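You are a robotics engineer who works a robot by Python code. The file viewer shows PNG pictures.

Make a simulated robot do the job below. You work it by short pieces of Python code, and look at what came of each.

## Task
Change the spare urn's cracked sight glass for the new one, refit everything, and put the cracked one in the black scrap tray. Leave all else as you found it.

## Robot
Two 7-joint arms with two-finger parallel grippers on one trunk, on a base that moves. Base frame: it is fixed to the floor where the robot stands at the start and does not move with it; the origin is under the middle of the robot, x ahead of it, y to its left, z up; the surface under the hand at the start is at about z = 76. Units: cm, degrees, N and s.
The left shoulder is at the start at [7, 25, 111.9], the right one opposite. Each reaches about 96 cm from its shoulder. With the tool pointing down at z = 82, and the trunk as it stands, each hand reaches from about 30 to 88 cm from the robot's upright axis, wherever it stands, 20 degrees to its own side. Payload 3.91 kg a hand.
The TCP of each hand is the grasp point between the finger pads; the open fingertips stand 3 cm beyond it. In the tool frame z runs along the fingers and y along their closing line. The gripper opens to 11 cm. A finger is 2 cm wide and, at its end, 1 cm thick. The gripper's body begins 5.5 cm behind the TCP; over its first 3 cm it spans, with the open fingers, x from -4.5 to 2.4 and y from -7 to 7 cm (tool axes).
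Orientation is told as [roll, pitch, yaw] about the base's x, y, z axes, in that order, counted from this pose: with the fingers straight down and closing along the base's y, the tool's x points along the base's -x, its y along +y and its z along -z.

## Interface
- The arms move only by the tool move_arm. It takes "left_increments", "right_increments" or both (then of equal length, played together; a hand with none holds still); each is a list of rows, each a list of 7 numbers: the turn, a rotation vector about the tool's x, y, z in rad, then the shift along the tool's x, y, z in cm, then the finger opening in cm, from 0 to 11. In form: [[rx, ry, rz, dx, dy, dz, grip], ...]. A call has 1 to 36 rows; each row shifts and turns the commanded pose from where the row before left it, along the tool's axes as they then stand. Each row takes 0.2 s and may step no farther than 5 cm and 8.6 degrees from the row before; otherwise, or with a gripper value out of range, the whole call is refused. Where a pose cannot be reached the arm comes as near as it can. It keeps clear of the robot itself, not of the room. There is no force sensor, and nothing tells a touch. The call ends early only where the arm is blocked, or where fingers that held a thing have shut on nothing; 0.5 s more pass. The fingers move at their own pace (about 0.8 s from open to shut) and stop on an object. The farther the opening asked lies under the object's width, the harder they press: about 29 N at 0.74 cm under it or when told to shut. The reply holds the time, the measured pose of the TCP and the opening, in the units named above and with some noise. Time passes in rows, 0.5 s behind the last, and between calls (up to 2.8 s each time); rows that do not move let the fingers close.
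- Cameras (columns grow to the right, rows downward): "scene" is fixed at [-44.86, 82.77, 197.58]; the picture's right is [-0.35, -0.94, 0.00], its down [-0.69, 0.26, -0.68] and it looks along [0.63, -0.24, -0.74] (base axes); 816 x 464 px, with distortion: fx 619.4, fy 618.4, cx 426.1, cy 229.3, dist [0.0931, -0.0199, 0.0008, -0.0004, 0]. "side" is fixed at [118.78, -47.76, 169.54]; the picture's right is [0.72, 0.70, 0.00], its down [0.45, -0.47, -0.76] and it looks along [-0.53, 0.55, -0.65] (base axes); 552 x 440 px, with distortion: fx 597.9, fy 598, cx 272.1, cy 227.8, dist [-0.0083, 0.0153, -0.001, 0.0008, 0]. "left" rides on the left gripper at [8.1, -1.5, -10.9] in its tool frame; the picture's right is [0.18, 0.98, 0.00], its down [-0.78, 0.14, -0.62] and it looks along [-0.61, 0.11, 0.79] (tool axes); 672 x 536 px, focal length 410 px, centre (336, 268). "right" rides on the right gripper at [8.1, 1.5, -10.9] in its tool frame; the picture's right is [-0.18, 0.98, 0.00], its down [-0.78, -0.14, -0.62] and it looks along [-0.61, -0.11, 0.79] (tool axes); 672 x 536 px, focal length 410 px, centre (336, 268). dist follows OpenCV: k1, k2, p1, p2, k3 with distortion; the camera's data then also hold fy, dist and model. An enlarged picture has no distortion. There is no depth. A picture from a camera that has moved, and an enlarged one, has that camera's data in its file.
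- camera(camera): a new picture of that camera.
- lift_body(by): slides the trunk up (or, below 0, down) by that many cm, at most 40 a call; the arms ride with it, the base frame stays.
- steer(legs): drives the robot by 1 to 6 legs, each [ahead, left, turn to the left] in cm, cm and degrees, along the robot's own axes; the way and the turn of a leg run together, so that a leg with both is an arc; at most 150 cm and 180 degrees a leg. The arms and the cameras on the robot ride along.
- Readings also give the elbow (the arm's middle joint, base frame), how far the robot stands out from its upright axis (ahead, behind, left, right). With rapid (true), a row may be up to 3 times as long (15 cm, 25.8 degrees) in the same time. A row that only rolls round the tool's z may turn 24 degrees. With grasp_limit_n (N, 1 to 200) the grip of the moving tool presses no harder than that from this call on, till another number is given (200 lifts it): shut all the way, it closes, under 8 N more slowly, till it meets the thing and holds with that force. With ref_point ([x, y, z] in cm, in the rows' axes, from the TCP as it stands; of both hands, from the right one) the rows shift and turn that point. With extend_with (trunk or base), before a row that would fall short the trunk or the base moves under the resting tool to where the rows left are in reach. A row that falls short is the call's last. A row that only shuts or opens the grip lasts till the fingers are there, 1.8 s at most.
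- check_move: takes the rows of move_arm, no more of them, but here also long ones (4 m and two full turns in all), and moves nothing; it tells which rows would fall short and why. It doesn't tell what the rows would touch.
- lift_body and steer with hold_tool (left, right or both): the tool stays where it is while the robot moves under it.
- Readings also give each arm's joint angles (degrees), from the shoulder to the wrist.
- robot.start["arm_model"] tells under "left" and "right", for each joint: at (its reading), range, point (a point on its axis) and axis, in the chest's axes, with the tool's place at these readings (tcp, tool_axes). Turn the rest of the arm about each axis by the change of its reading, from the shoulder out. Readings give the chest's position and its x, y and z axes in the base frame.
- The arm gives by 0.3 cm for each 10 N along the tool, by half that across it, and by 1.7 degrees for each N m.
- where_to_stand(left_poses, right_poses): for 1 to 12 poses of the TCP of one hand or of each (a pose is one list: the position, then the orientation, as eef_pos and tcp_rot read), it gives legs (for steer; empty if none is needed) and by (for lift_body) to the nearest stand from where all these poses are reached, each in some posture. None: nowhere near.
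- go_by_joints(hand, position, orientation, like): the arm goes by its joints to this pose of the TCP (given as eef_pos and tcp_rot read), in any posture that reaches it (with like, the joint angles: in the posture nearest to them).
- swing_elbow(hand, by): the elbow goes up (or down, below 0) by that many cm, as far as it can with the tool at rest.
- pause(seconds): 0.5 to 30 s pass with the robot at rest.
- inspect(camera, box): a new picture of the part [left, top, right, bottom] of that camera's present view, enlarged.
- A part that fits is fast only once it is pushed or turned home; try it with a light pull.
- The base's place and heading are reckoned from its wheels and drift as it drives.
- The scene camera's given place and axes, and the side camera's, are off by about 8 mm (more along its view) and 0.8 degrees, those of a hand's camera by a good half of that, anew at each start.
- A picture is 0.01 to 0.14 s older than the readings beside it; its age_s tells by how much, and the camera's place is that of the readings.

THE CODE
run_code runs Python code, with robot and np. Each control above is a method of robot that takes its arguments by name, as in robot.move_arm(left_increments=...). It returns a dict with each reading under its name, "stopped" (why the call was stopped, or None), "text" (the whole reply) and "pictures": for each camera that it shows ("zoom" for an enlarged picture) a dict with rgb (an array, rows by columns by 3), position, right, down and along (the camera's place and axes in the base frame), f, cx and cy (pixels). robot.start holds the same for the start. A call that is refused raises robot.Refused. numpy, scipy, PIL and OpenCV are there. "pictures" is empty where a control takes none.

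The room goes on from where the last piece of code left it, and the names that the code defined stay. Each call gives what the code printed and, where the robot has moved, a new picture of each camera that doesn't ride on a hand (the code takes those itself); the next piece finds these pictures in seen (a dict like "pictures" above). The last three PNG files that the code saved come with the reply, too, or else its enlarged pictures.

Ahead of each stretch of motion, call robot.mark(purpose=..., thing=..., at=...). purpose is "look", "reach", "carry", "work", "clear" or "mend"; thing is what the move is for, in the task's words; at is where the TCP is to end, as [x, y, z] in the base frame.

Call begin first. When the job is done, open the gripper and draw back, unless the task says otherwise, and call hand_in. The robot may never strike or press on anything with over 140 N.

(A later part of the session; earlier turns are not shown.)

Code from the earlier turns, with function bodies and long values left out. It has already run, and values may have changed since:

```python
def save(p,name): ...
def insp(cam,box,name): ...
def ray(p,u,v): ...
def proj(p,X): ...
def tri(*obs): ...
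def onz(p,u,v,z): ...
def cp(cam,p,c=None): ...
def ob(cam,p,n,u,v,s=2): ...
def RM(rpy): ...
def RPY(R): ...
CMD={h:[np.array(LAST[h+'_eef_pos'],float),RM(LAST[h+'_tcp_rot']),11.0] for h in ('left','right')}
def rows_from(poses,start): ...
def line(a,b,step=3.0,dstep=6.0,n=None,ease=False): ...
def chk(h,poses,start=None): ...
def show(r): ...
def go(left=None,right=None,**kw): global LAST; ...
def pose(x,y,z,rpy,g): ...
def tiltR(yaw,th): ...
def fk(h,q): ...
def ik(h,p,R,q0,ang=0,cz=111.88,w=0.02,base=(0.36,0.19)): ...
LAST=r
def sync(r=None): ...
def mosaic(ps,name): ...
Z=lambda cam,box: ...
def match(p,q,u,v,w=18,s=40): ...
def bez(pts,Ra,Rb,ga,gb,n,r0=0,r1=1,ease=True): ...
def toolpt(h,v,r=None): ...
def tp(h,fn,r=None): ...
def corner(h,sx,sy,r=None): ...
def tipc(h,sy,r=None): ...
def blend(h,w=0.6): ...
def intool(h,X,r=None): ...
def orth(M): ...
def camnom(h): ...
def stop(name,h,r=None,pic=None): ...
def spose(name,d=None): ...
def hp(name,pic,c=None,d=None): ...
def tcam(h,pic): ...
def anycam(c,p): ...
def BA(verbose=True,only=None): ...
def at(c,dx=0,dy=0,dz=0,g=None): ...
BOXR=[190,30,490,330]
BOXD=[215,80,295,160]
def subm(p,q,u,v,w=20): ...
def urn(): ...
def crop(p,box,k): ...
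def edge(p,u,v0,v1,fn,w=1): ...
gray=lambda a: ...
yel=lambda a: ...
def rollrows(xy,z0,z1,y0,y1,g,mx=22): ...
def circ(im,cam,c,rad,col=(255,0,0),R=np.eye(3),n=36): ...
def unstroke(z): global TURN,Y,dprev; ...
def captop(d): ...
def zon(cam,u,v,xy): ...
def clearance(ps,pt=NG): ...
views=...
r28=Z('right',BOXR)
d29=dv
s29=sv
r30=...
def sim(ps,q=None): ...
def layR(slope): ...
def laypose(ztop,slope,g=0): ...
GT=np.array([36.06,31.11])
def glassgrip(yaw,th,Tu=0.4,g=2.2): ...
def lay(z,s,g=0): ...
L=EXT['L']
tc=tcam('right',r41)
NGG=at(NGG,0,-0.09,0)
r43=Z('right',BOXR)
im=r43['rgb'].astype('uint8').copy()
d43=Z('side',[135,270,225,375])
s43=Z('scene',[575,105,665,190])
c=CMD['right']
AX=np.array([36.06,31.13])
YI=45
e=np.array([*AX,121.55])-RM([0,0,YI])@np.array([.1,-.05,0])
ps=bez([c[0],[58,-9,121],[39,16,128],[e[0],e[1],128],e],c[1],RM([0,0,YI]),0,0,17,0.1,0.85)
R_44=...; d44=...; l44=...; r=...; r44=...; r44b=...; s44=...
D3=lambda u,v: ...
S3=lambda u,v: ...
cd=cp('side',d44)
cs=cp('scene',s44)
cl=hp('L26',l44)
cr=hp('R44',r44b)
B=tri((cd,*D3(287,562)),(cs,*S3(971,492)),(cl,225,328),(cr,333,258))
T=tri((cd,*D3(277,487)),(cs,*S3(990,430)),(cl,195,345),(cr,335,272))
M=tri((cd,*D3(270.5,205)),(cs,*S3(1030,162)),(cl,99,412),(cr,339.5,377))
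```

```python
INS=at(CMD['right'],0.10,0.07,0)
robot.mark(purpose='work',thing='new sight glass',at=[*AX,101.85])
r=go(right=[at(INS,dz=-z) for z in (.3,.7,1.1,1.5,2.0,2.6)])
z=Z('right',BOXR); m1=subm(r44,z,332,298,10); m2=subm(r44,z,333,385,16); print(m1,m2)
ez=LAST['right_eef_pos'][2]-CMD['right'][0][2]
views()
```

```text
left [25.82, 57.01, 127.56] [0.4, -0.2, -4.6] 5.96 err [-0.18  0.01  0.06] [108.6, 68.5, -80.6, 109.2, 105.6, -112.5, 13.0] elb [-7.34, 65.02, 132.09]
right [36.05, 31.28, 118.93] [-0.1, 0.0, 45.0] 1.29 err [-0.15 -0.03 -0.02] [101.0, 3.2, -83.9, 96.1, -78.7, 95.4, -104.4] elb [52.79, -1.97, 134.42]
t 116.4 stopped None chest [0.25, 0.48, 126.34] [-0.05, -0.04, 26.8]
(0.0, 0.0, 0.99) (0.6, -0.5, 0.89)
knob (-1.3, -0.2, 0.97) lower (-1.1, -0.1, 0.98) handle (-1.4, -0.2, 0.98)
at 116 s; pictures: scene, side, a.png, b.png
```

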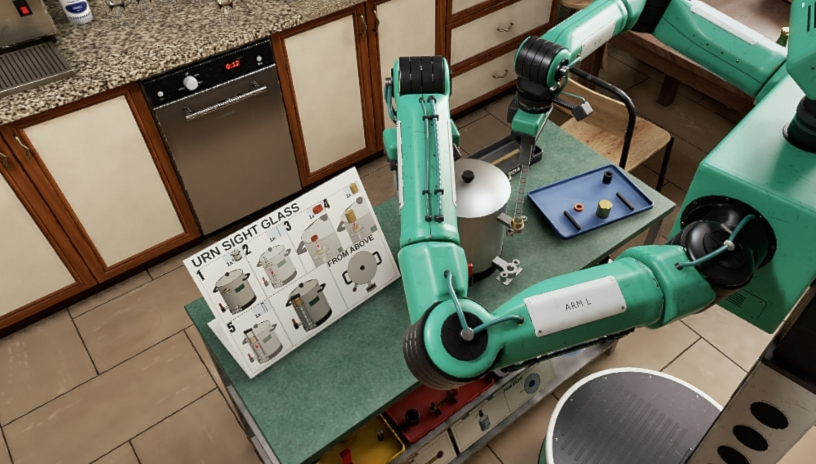

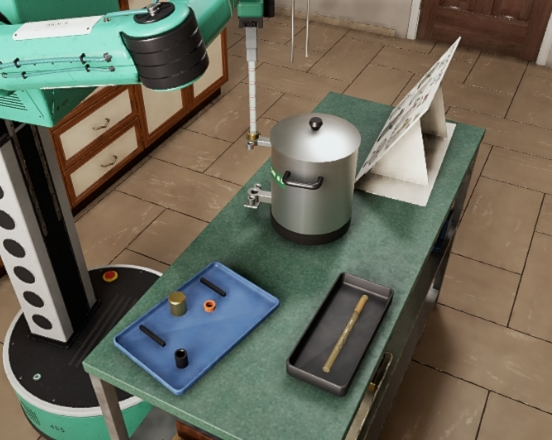

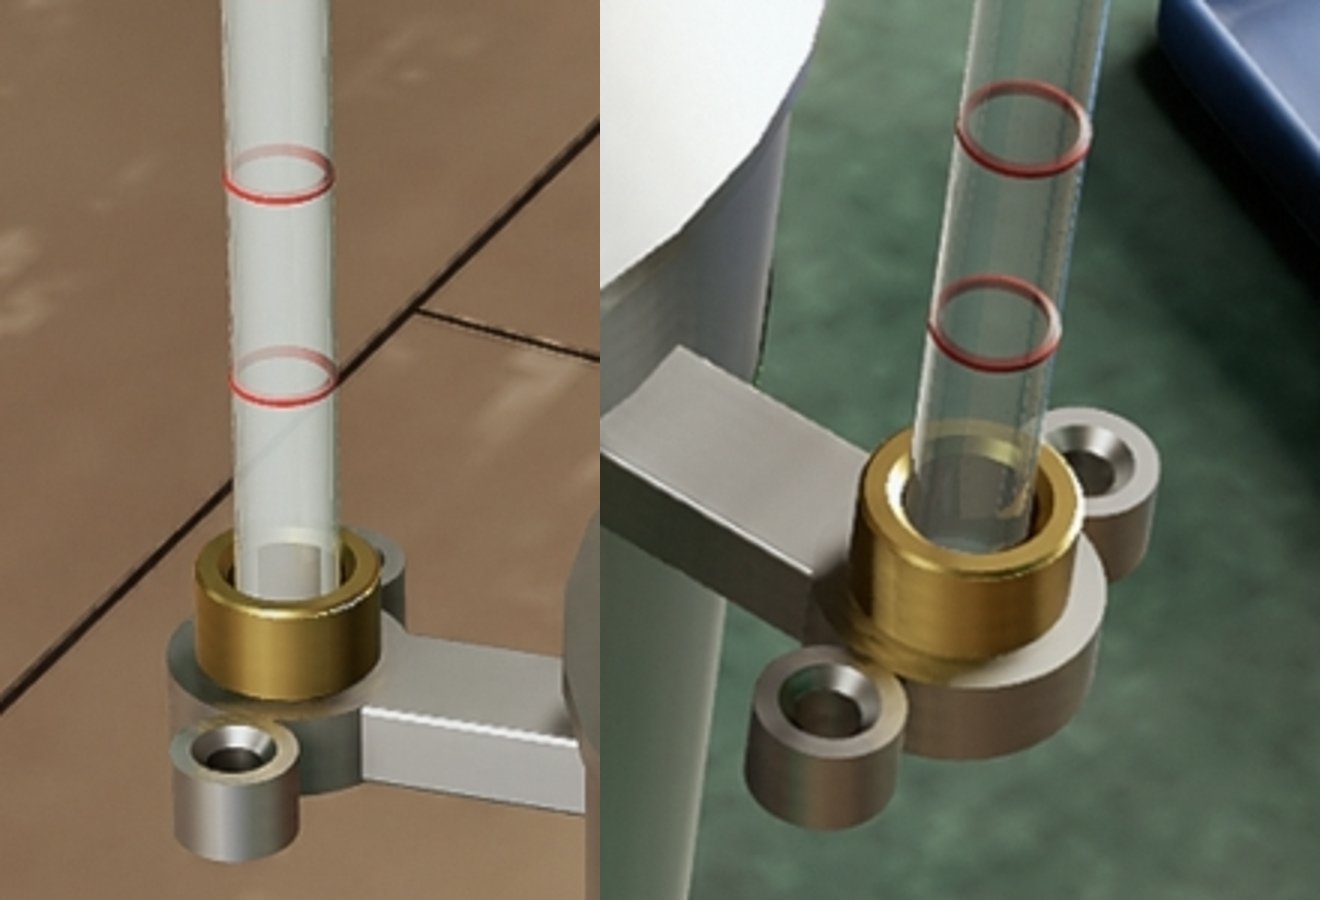

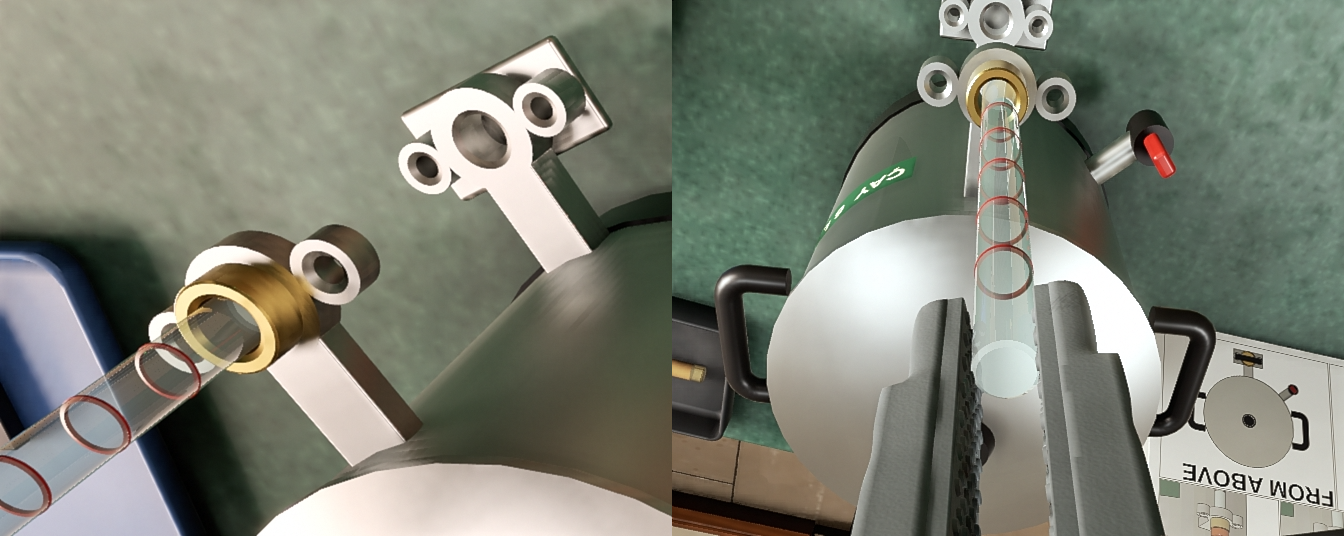

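```python
r=go(right=[at(INS,dz=-z) for z in (3.5,4.7,6.1,7.6,9.1,10.6,12.1,13.6,15,16.2,17.0)]); R_45=LAST
BOXD2=[215,160,295,230]; BOXS2=[475,232,545,302]
def lowviews():
    global dv2,sv2,lv2,rv2
    dv2=Z('side',BOXD2); sv2=Z('scene',BOXS2); lv2=Z('left',[80,50,190,140]); rv2=Z('right',[280,55,390,145])
    mosaic([crop(dv2,(170,60,370,360),3),crop(sv2,(280,60,520,360),3)],'a.png'); mosaic([lv2,rv2],'b.png'); urn()
lowviews(); z=Z('right',BOXR); print(subm(r44,z,332,298,10),subm(r44,z,333,385,16)); mosaic([z,Z('side',BOXD)],'c.png')
```

```text
left [25.82, 57.01, 127.56] [0.4, -0.2, -4.6] 5.96 err [-0.18  0.01  0.06] [108.7, 68.5, -80.6, 109.2, 105.6, -112.6, 13.0] elb [-7.34, 65.02, 132.09]
right [35.91, 31.38, 104.38] [-0.1, 0.0, 45.0] 1.29 err [-0.29  0.07 -0.17] [90.8, 3.3, -94.8, 98.5, -90.2, 85.2, -103.2] elb [53.53, -1.8, 126.76]
t 118.9 stopped None chest [0.31, 0.32, 126.24] [-0.05, -0.04, 26.8]
knob (-1.3, -0.2, 0.98) lower (-1.1, -0.1, 0.98) handle (-1.4, -0.2, 0.98)
(0.6, -0.1, 0.91) (-1.7, 0.6, 0.89)
at 119 s; pictures: scene, side, a.png, b.png, c.png
```

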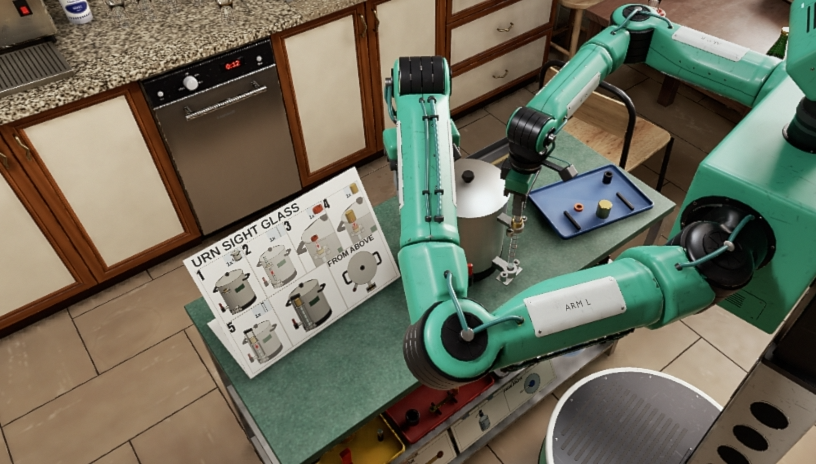

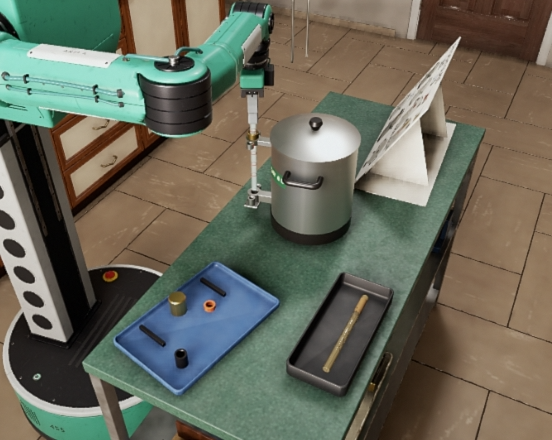

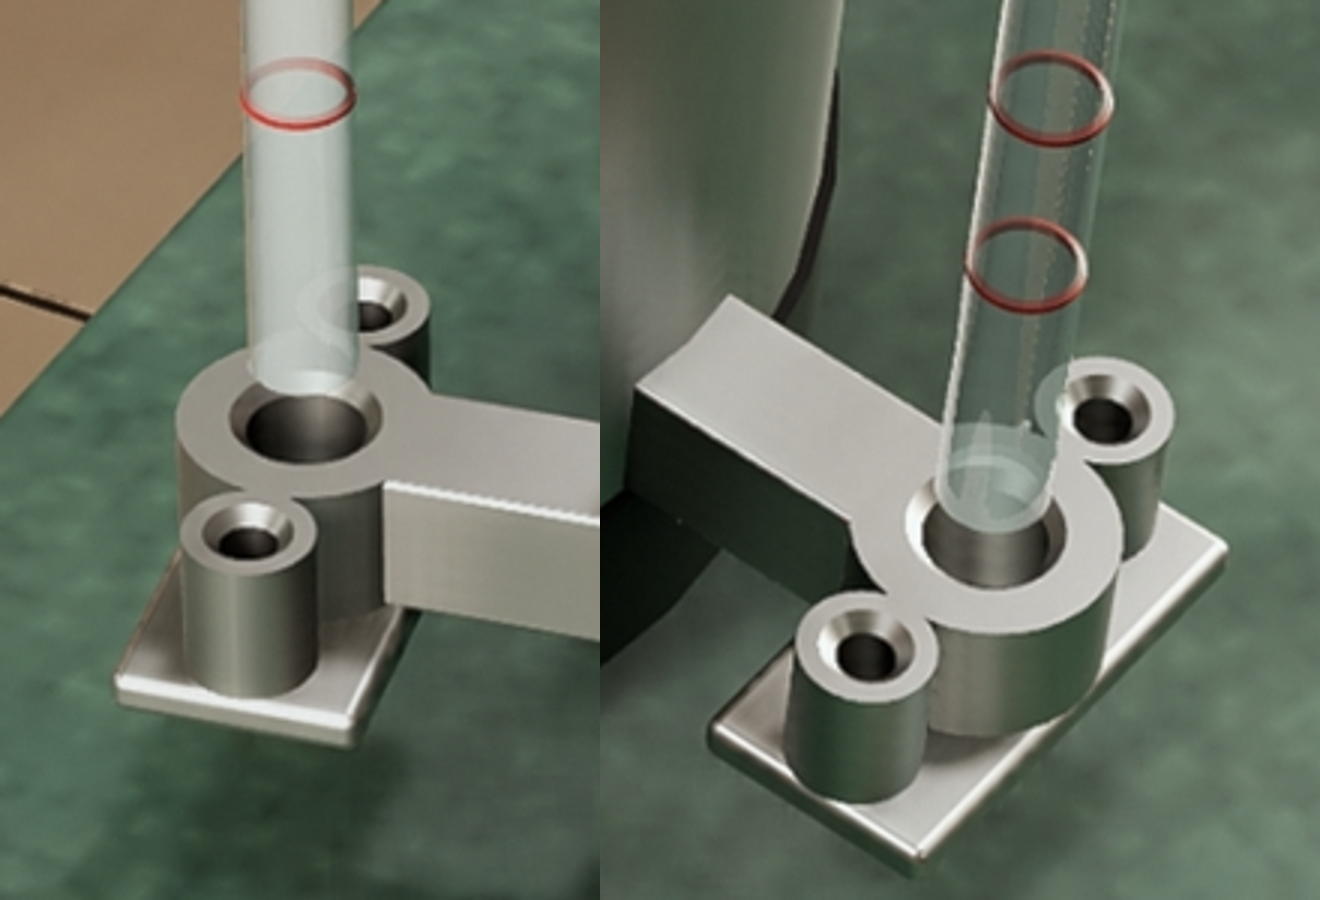

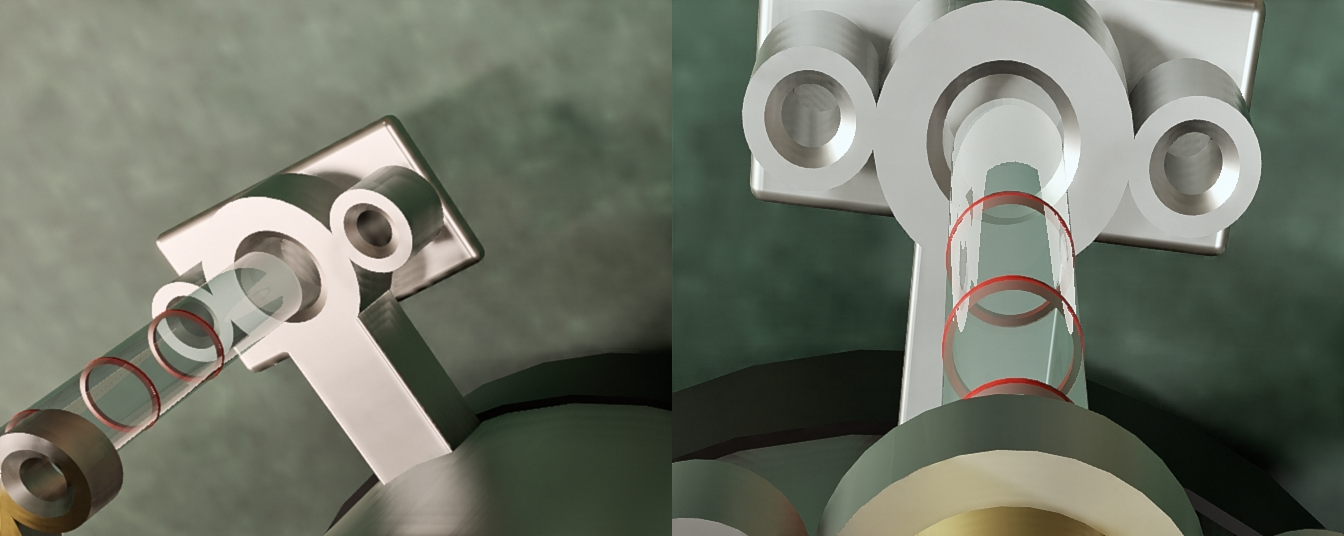

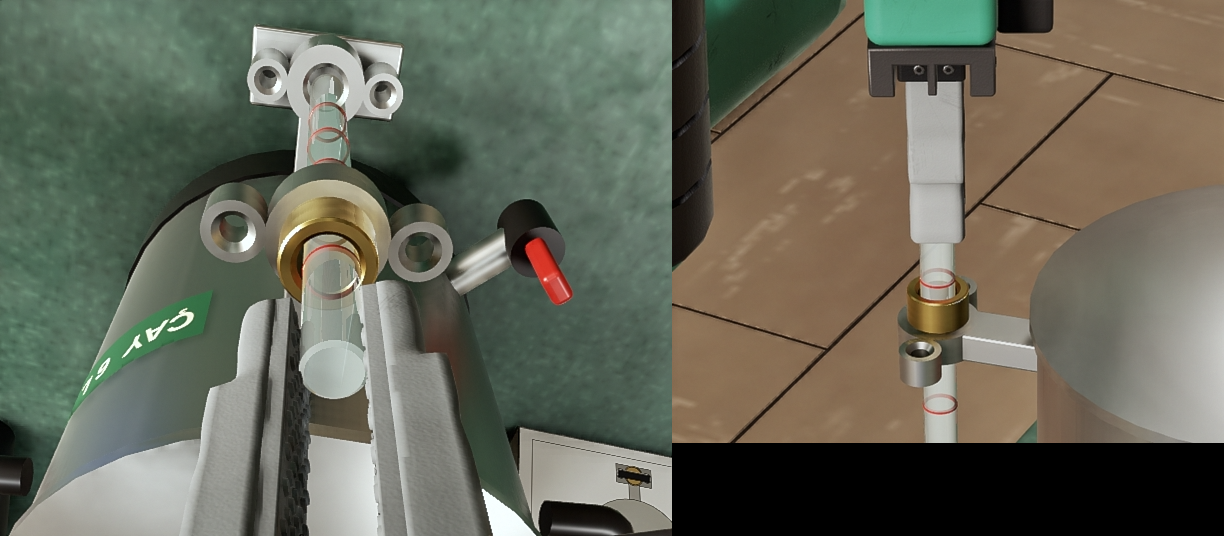

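```python
INS=at(INS,0.06,-0.06,0)
r=go(right=[at(INS,dz=-z) for z in (17.4,17.8,18.3,18.8,19.2,19.55,19.85)]); R_46=LAST
views(); print(subm(r44,rv_,333,385,16))
dv2=Z('side',BOXD2); sv2=Z('scene',BOXS2); mosaic([crop(dv2,(170,60,370,360),3),crop(sv2,(280,60,520,360),3)],'c.png')
```

```text
left [25.79, 56.98, 127.59] [0.5, -0.1, -4.8] 5.96 err [-0.21 -0.02  0.09] [108.7, 68.5, -80.6, 109.2, 105.6, -112.5, 13.0] elb [-7.34, 65.02, 132.09]
right [36.08, 31.21, 101.84] [-0.1, -0.2, 45.0] 1.29 err [-0.18 -0.04  0.14] [88.8, 3.2, -96.7, 98.2, -92.6, 83.4, -103.2] elb [53.34, -1.48, 125.51]
t 120.6 stopped None chest [0.28, 0.29, 126.25] [-0.05, -0.04, 26.8]
knob (-1.3, -0.2, 0.98) lower (-1.1, -0.1, 0.98) handle (-1.4, -0.2, 0.98)
(-3.5, 0.4, 0.87)
at 121 s; pictures: scene, side, a.png, b.png, c.png
```

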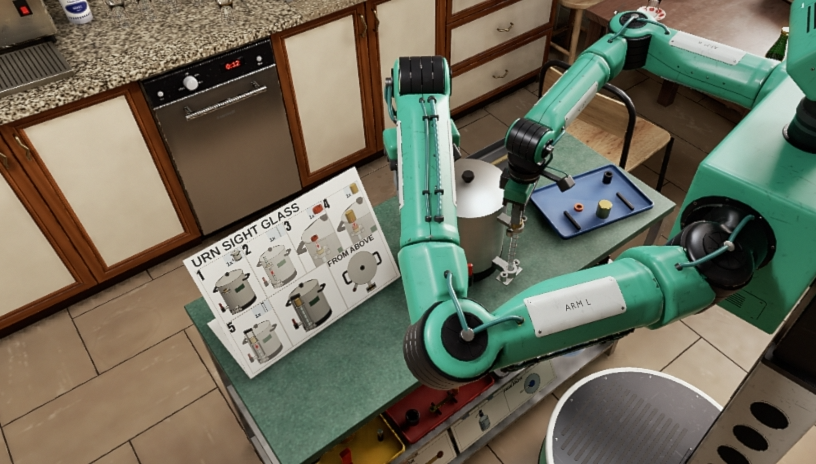

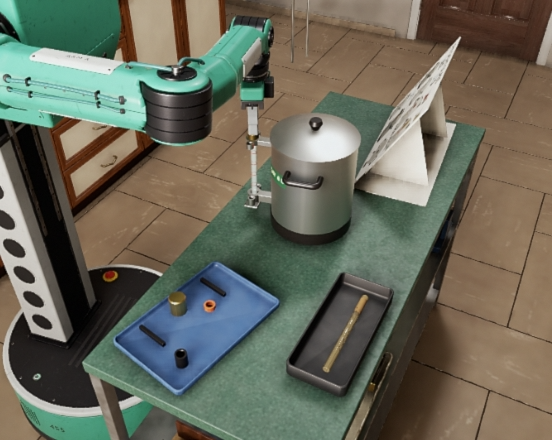

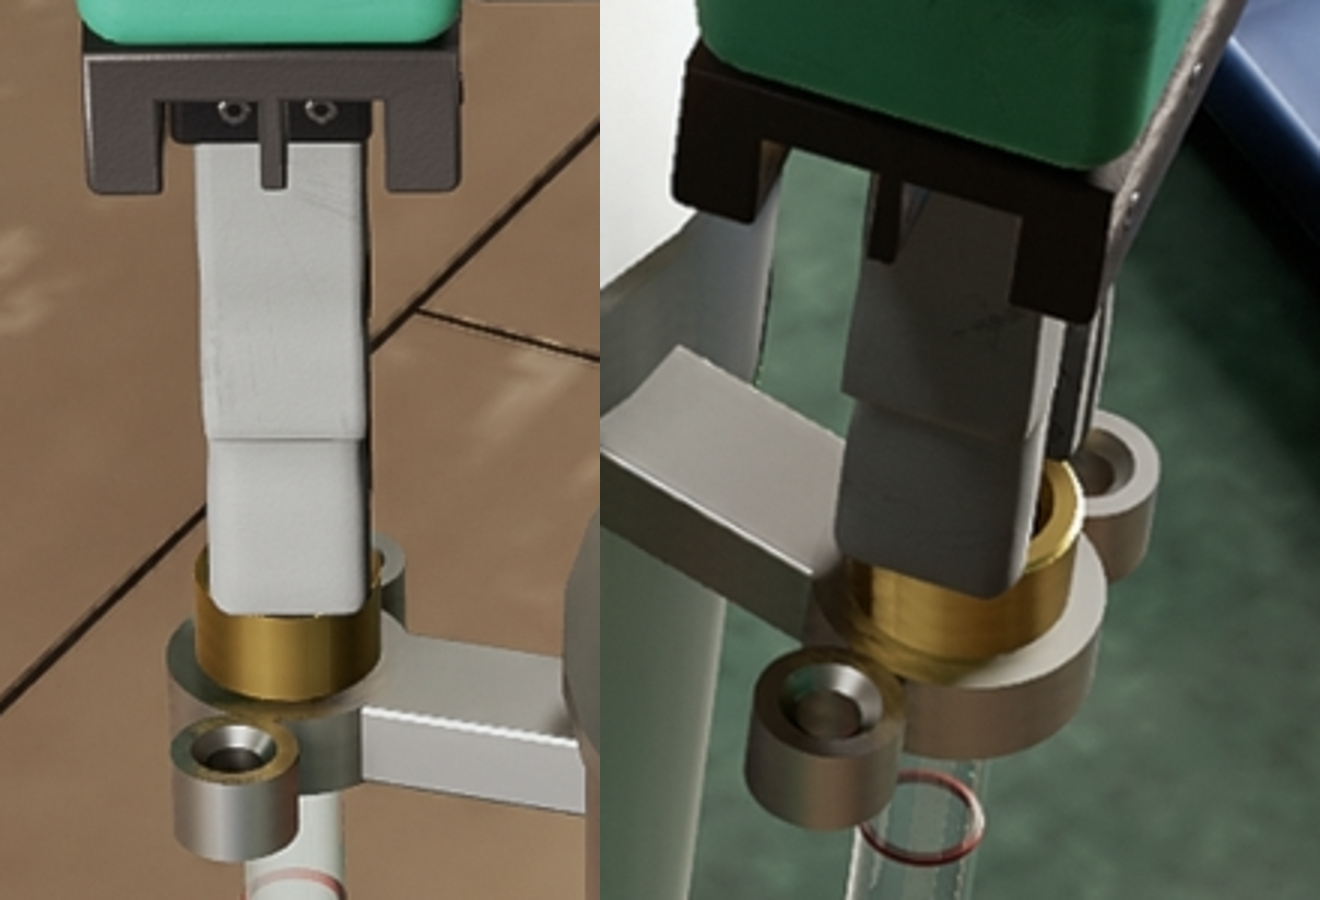

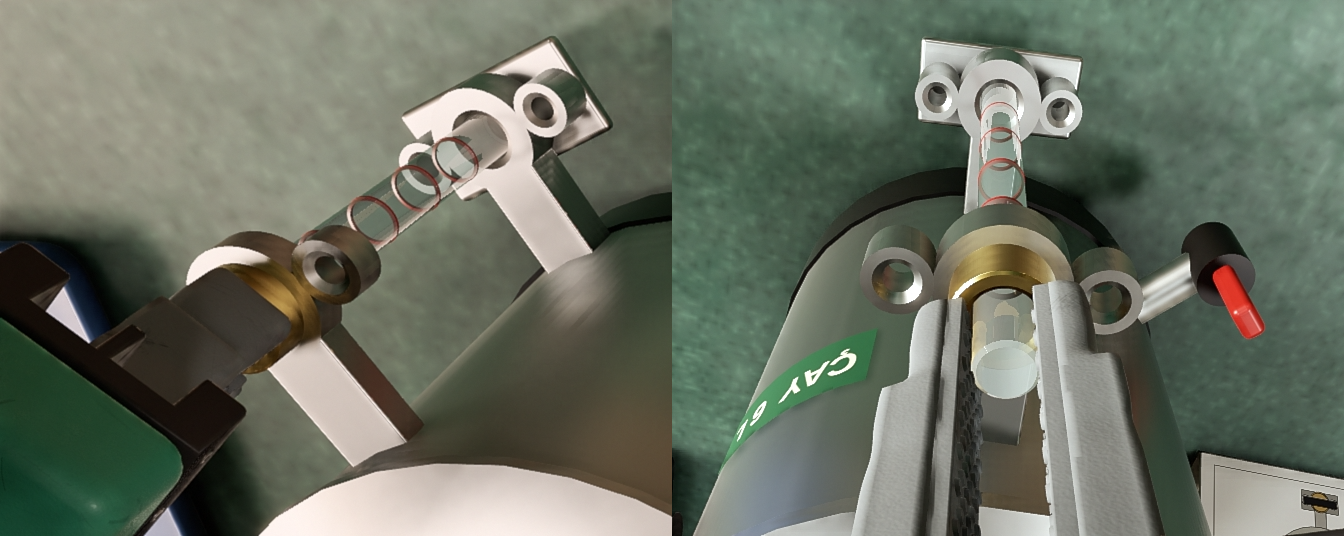

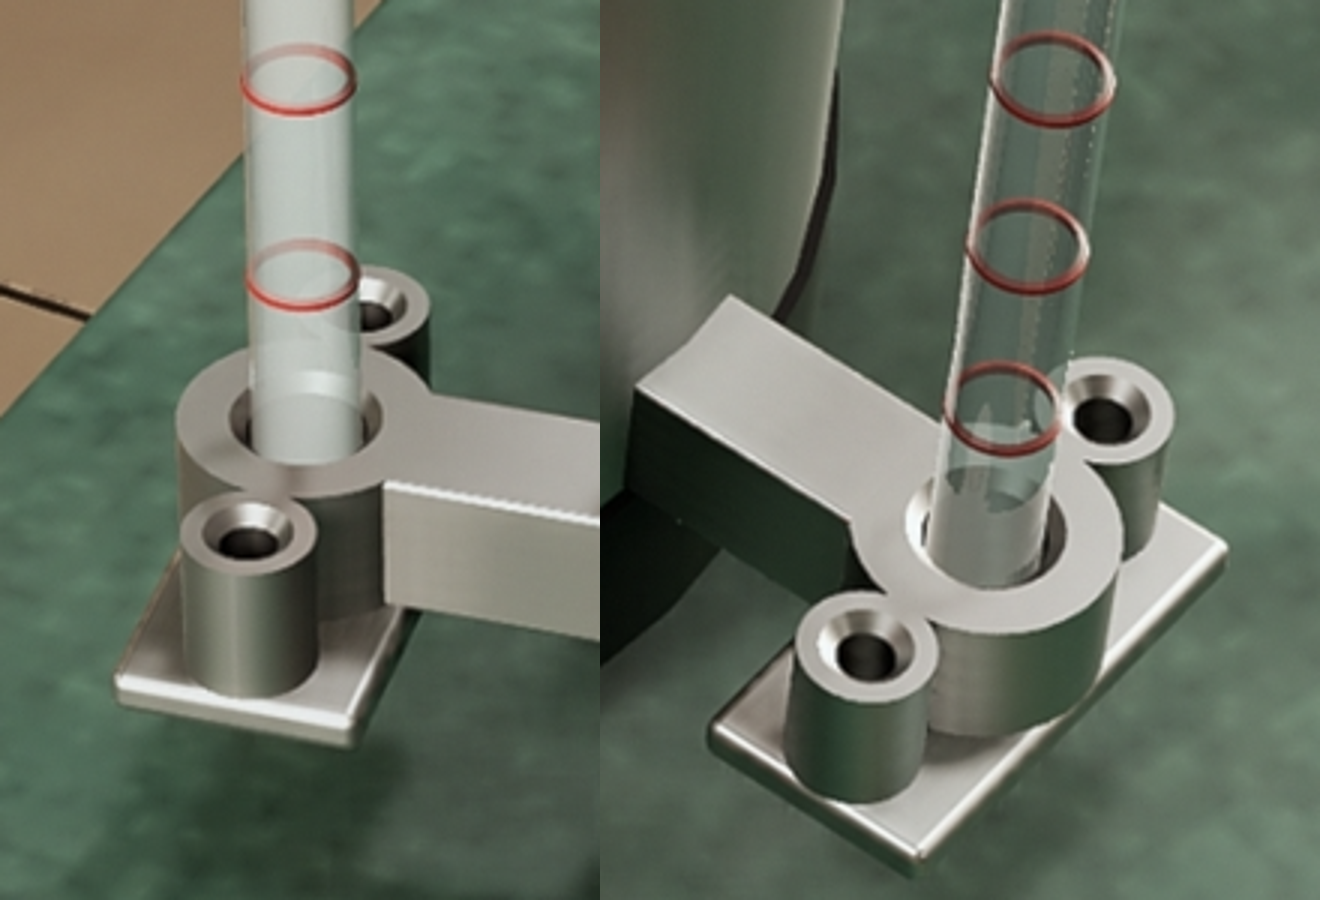

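```python
c=at(INS,dz=-19.65); robot.mark(purpose='clear',thing='new sight glass',at=list(c[0]+[0,0,4]))
r=go(right=[c,at(c,g=2.4)])
OFFG=np.array([-0.18,-0.02,-0.06]); CMD['right'][0]=CMD['right'][0]+OFFG
c=CMD['right']; SEALP=np.array([52.09,2.28])
ps=[at(c,dz=1),at(c,dz=3,g=2.8)]
ps+=bez([ps[-1][0],ps[-1][0]+[0,-3,5],[42,15,108],[*SEALP,98],[*SEALP,81.6]],c[1],RM([0,0,50]),2.8,3.3,14,0,0.8)
robot.mark(purpose='reach',thing='seal',at=[*SEALP,79.5])
r=go(right=ps); R_47=LAST
views(); d47=dv; s47=sv
r47=rv_; print(subm(d29,d47,265,245,14),subm(s29,s47,429,255,18))
mosaic([crop(x,(220,220,310,310),5) for x in (d29,d47)],'c.png')
```

```text
left [25.8, 57.0, 127.57] [0.3, -0.2, -4.6] 5.96 err [-0.2   0.    0.07] [108.7, 68.5, -80.6, 109.2, 105.6, -112.6, 13.1] elb [-7.34, 65.02, 132.09]
right [35.93, 31.14, 101.94] [-0.1, 0.0, 45.0] 2.39 err [-0.33 -0.11  0.04] [88.9, 3.3, -96.6, 98.2, -92.3, 83.5, -103.2] elb [53.37, -1.67, 125.23]
t 121.3 stopped None chest [0.3, 0.31, 126.24] [-0.05, -0.04, 26.8]
left [25.83, 56.96, 127.58] [0.3, -0.2, -4.6] 5.96 err [-0.17 -0.04  0.08] [108.6, 68.6, -80.6, 109.1, 105.5, -112.4, 12.8] elb [-7.52, 64.9, 131.95]
right [52.21, 2.32, 81.67] [0.1, 0.1, 50.0] 3.41 err [0.12 0.04 0.07] [72.7, 45.6, -109.3, 109.1, -113.8, 65.1, -132.5] elb [54.59, -30.98, 117.06]
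t 125.6 stopped None chest [0.3, 0.29, 126.53] [-0.05, -0.04, 26.8]
knob (-1.3, -0.2, 0.99) lower (-1.1, -0.2, 0.97) handle (-1.4, -0.2, 0.98)
(-22.0, -24.3, 0.43) (21.8, -7.4, 0.79)
at 126 s; pictures: scene, side, a.png, b.png, c.png
```

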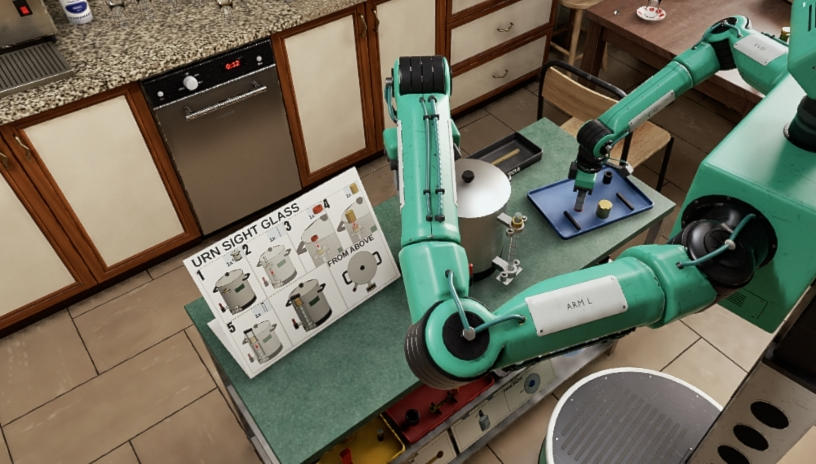

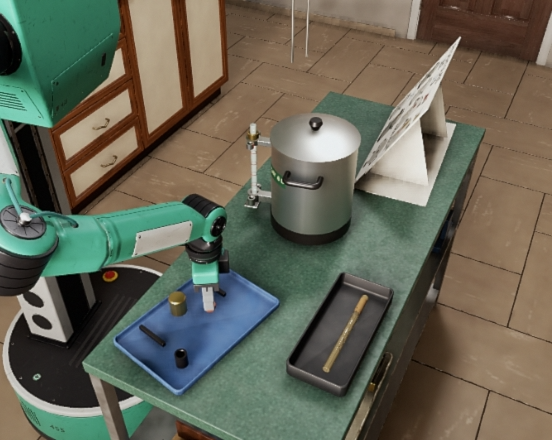

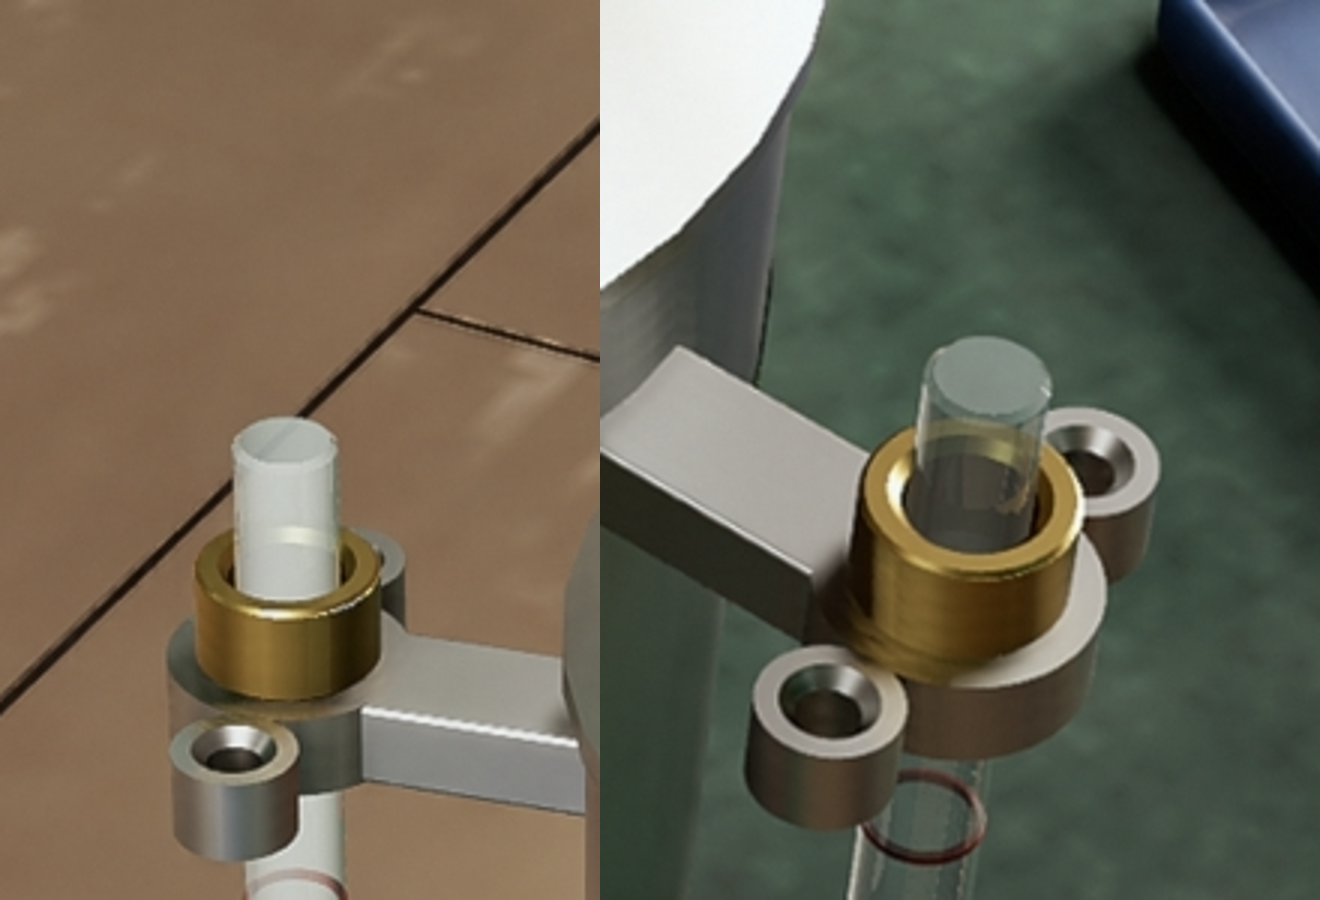

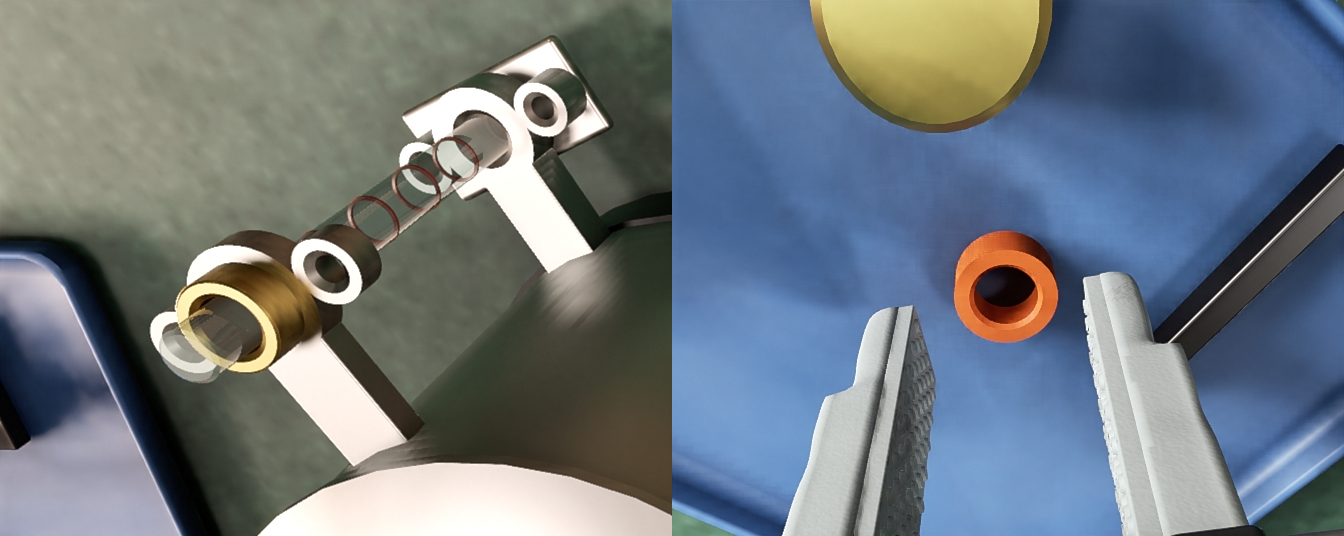

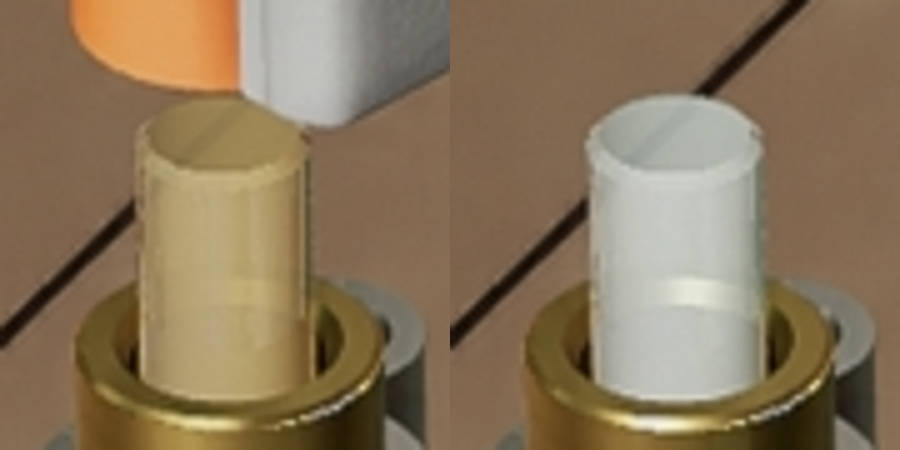

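```python
tc=tcam('right',r47); ref=onz(tc,333.5,349.5,2.42); cur=onz(tc,334,296,2.42+81.67-79.5); print(ref,cur)
c=CMD['right']; d=c[1]@np.array([cur[0]-ref[0],cur[1]-ref[1],0]); print(d)
SG=at(c,d[0],d[1],79.5-81.67,2.9)
r=go(right=line(c,SG,n=3,ease=True)+[at(SG,g=0)],grasp_limit_n=12)
r48=Z('right',BOXR); print(subm(r30,r48,333,345,45))
if 2.1<r['right_gripper_width']<2.35:
    robot.mark(purpose='carry',thing='seal',at=[36.06,31.11,101.8])
    c=CMD['right']; e=np.array([36.09,31.11,104.5])
    ps=[at(c,dz=.8),at(c,dz=3)]
    ps+=bez([ps[-1][0],[*SEALP,100],[40,18,111],[e[0],e[1],110],e],c[1],RM([0,0,90]),0,0,14,0.15,0.9)
    r=go(right=ps); R_49=LAST
    views(); d49,s49,l49,r49=dv,sv,lv,rv_
```

```text
[ 0.02 -0.02  2.42] [0.05 0.02 4.59]
[-0.05   0.003  0.   ]
left [25.83, 56.96, 127.58] [0.3, -0.2, -4.6] 5.96 err [-0.17 -0.04  0.08] [108.6, 68.6, -80.6, 109.1, 105.5, -112.4, 12.8] elb [-7.52, 64.9, 131.95]
right [52.18, 2.33, 79.5] [0.2, -0.2, 50.0] 2.25 err [0.14 0.05 0.07] [70.7, 44.6, -109.8, 106.9, -115.5, 63.1, -132.5] elb [54.37, -30.72, 116.11]
t 127.3 stopped None chest [0.29, 0.29, 126.53] [-0.05, -0.04, 26.8]
(-0.3, -1.4, 0.98)
left [25.81, 56.97, 127.59] [0.4, -0.2, -4.8] 5.96 err [-0.19 -0.03  0.09] [108.7, 68.5, -80.6, 109.2, 105.6, -112.5, 13.1] elb [-7.27, 65.06, 131.84]
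right [36.11, 31.11, 104.52] [-0.2, -0.1, 90.1] 2.21 err [0.02 0.   0.02] [91.3, 3.4, -95.2, 98.7, -89.9, 84.7, -148.3] elb [53.41, -1.77, 127.08]
t 131.1 stopped None chest [0.25, 0.37, 126.31] [-0.05, -0.04, 26.8]
knob (-1.3, -0.2, 0.97) lower (-1.1, -0.1, 0.98) handle (-1.4, -0.2, 0.98)
at 131 s; pictures: scene, side, a.png, b.png
```

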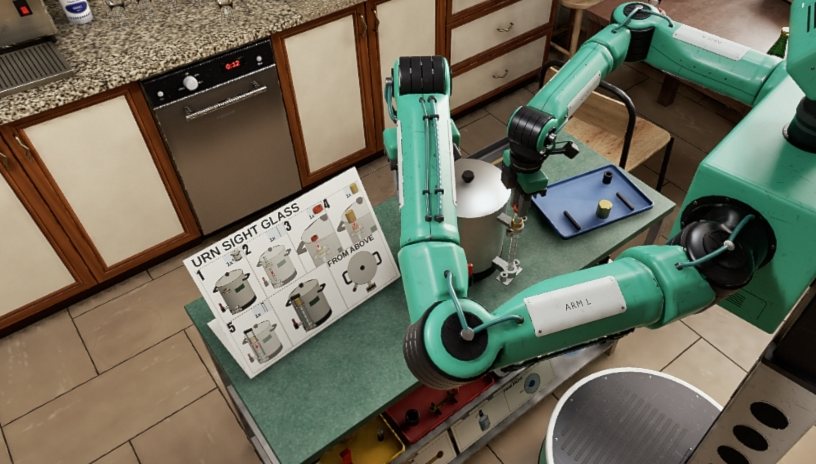

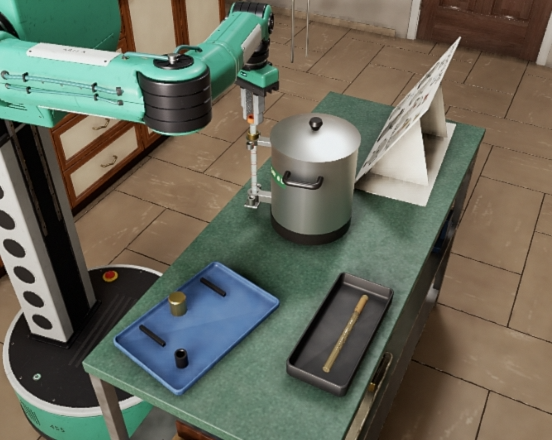

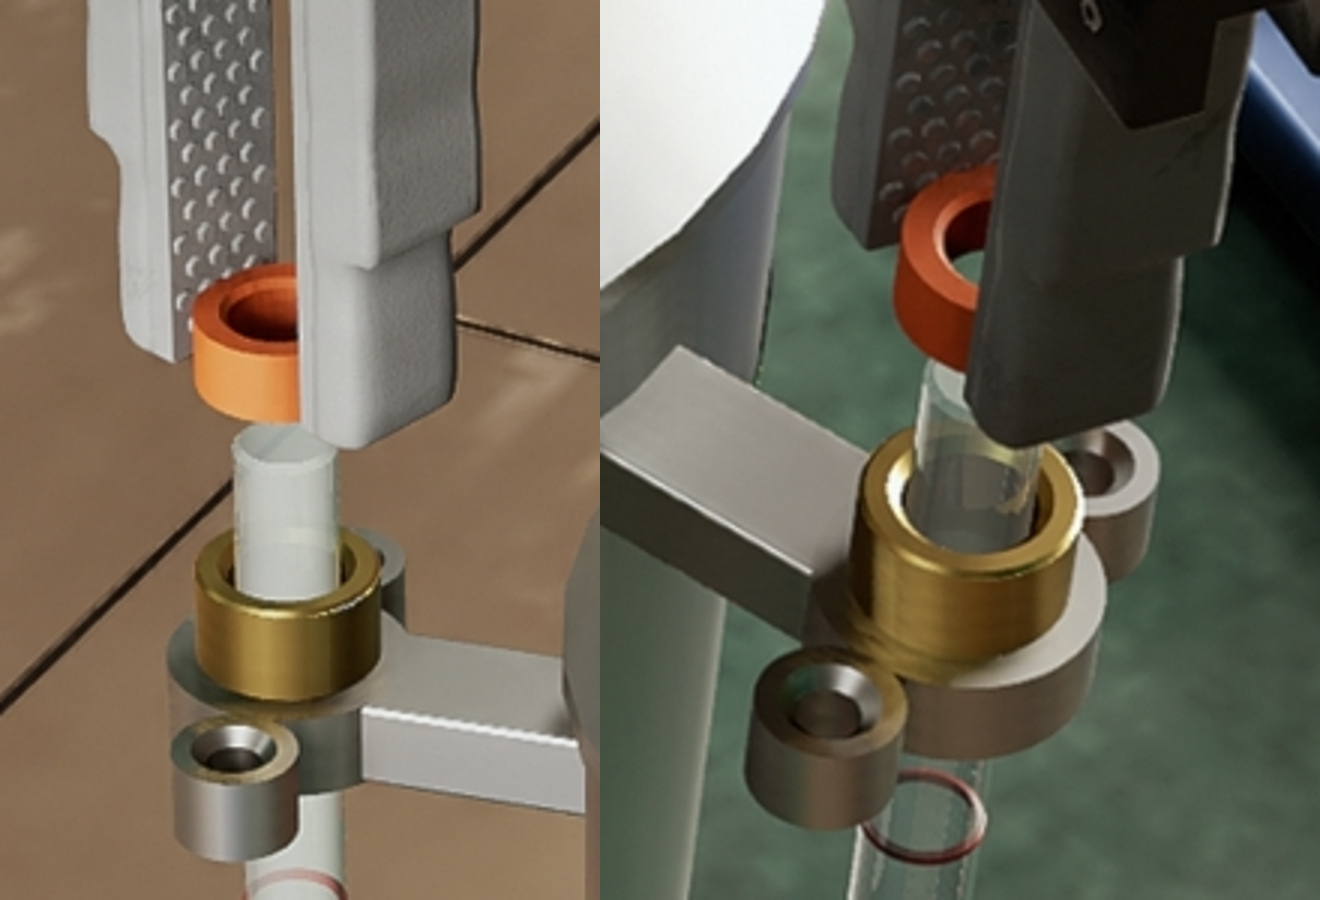

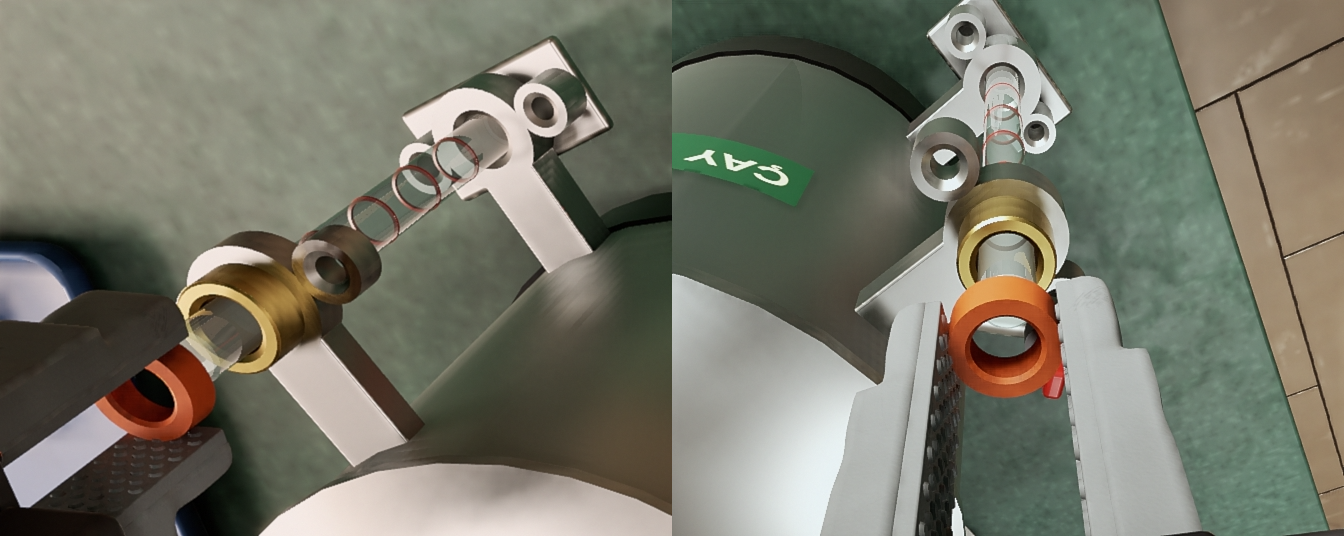

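```python
SI=at(CMD['right'],0.0,0.02,0)
robot.mark(purpose='work',thing='seal',at=list(SI[0]-[0,0,2.75]))
r=go(right=[at(SI,dz=-z) for z in (.4,.8,1.2,1.7,2.2,2.6,2.88)]); R_50=LAST
views(); print(subm(r48,rv_,333,300,22),subm(r28,rv_,260,210,30))
```

```text
left [25.8, 57.01, 127.56] [0.3, -0.1, -4.7] 5.96 err [-0.2   0.01  0.06] [108.7, 68.5, -80.6, 109.2, 105.6, -112.5, 13.0] elb [-7.27, 65.06, 131.84]
right [36.19, 31.07, 101.73] [-0.2, -0.1, 90.1] 2.21 err [ 0.1  -0.06  0.11] [89.1, 3.3, -97.3, 98.3, -92.3, 82.8, -148.3] elb [53.34, -1.28, 125.63]
t 133.6 stopped None chest [0.25, 0.4, 126.31] [-0.05, -0.04, 26.8]
knob (-1.3, -0.2, 0.98) lower (-1.1, -0.1, 0.98) handle (-1.4, -0.2, 0.98)
(2.3, -16.1, 0.72) (2.5, 1.0, 0.97)
at 134 s; pictures: scene, side, a.png, b.png
```

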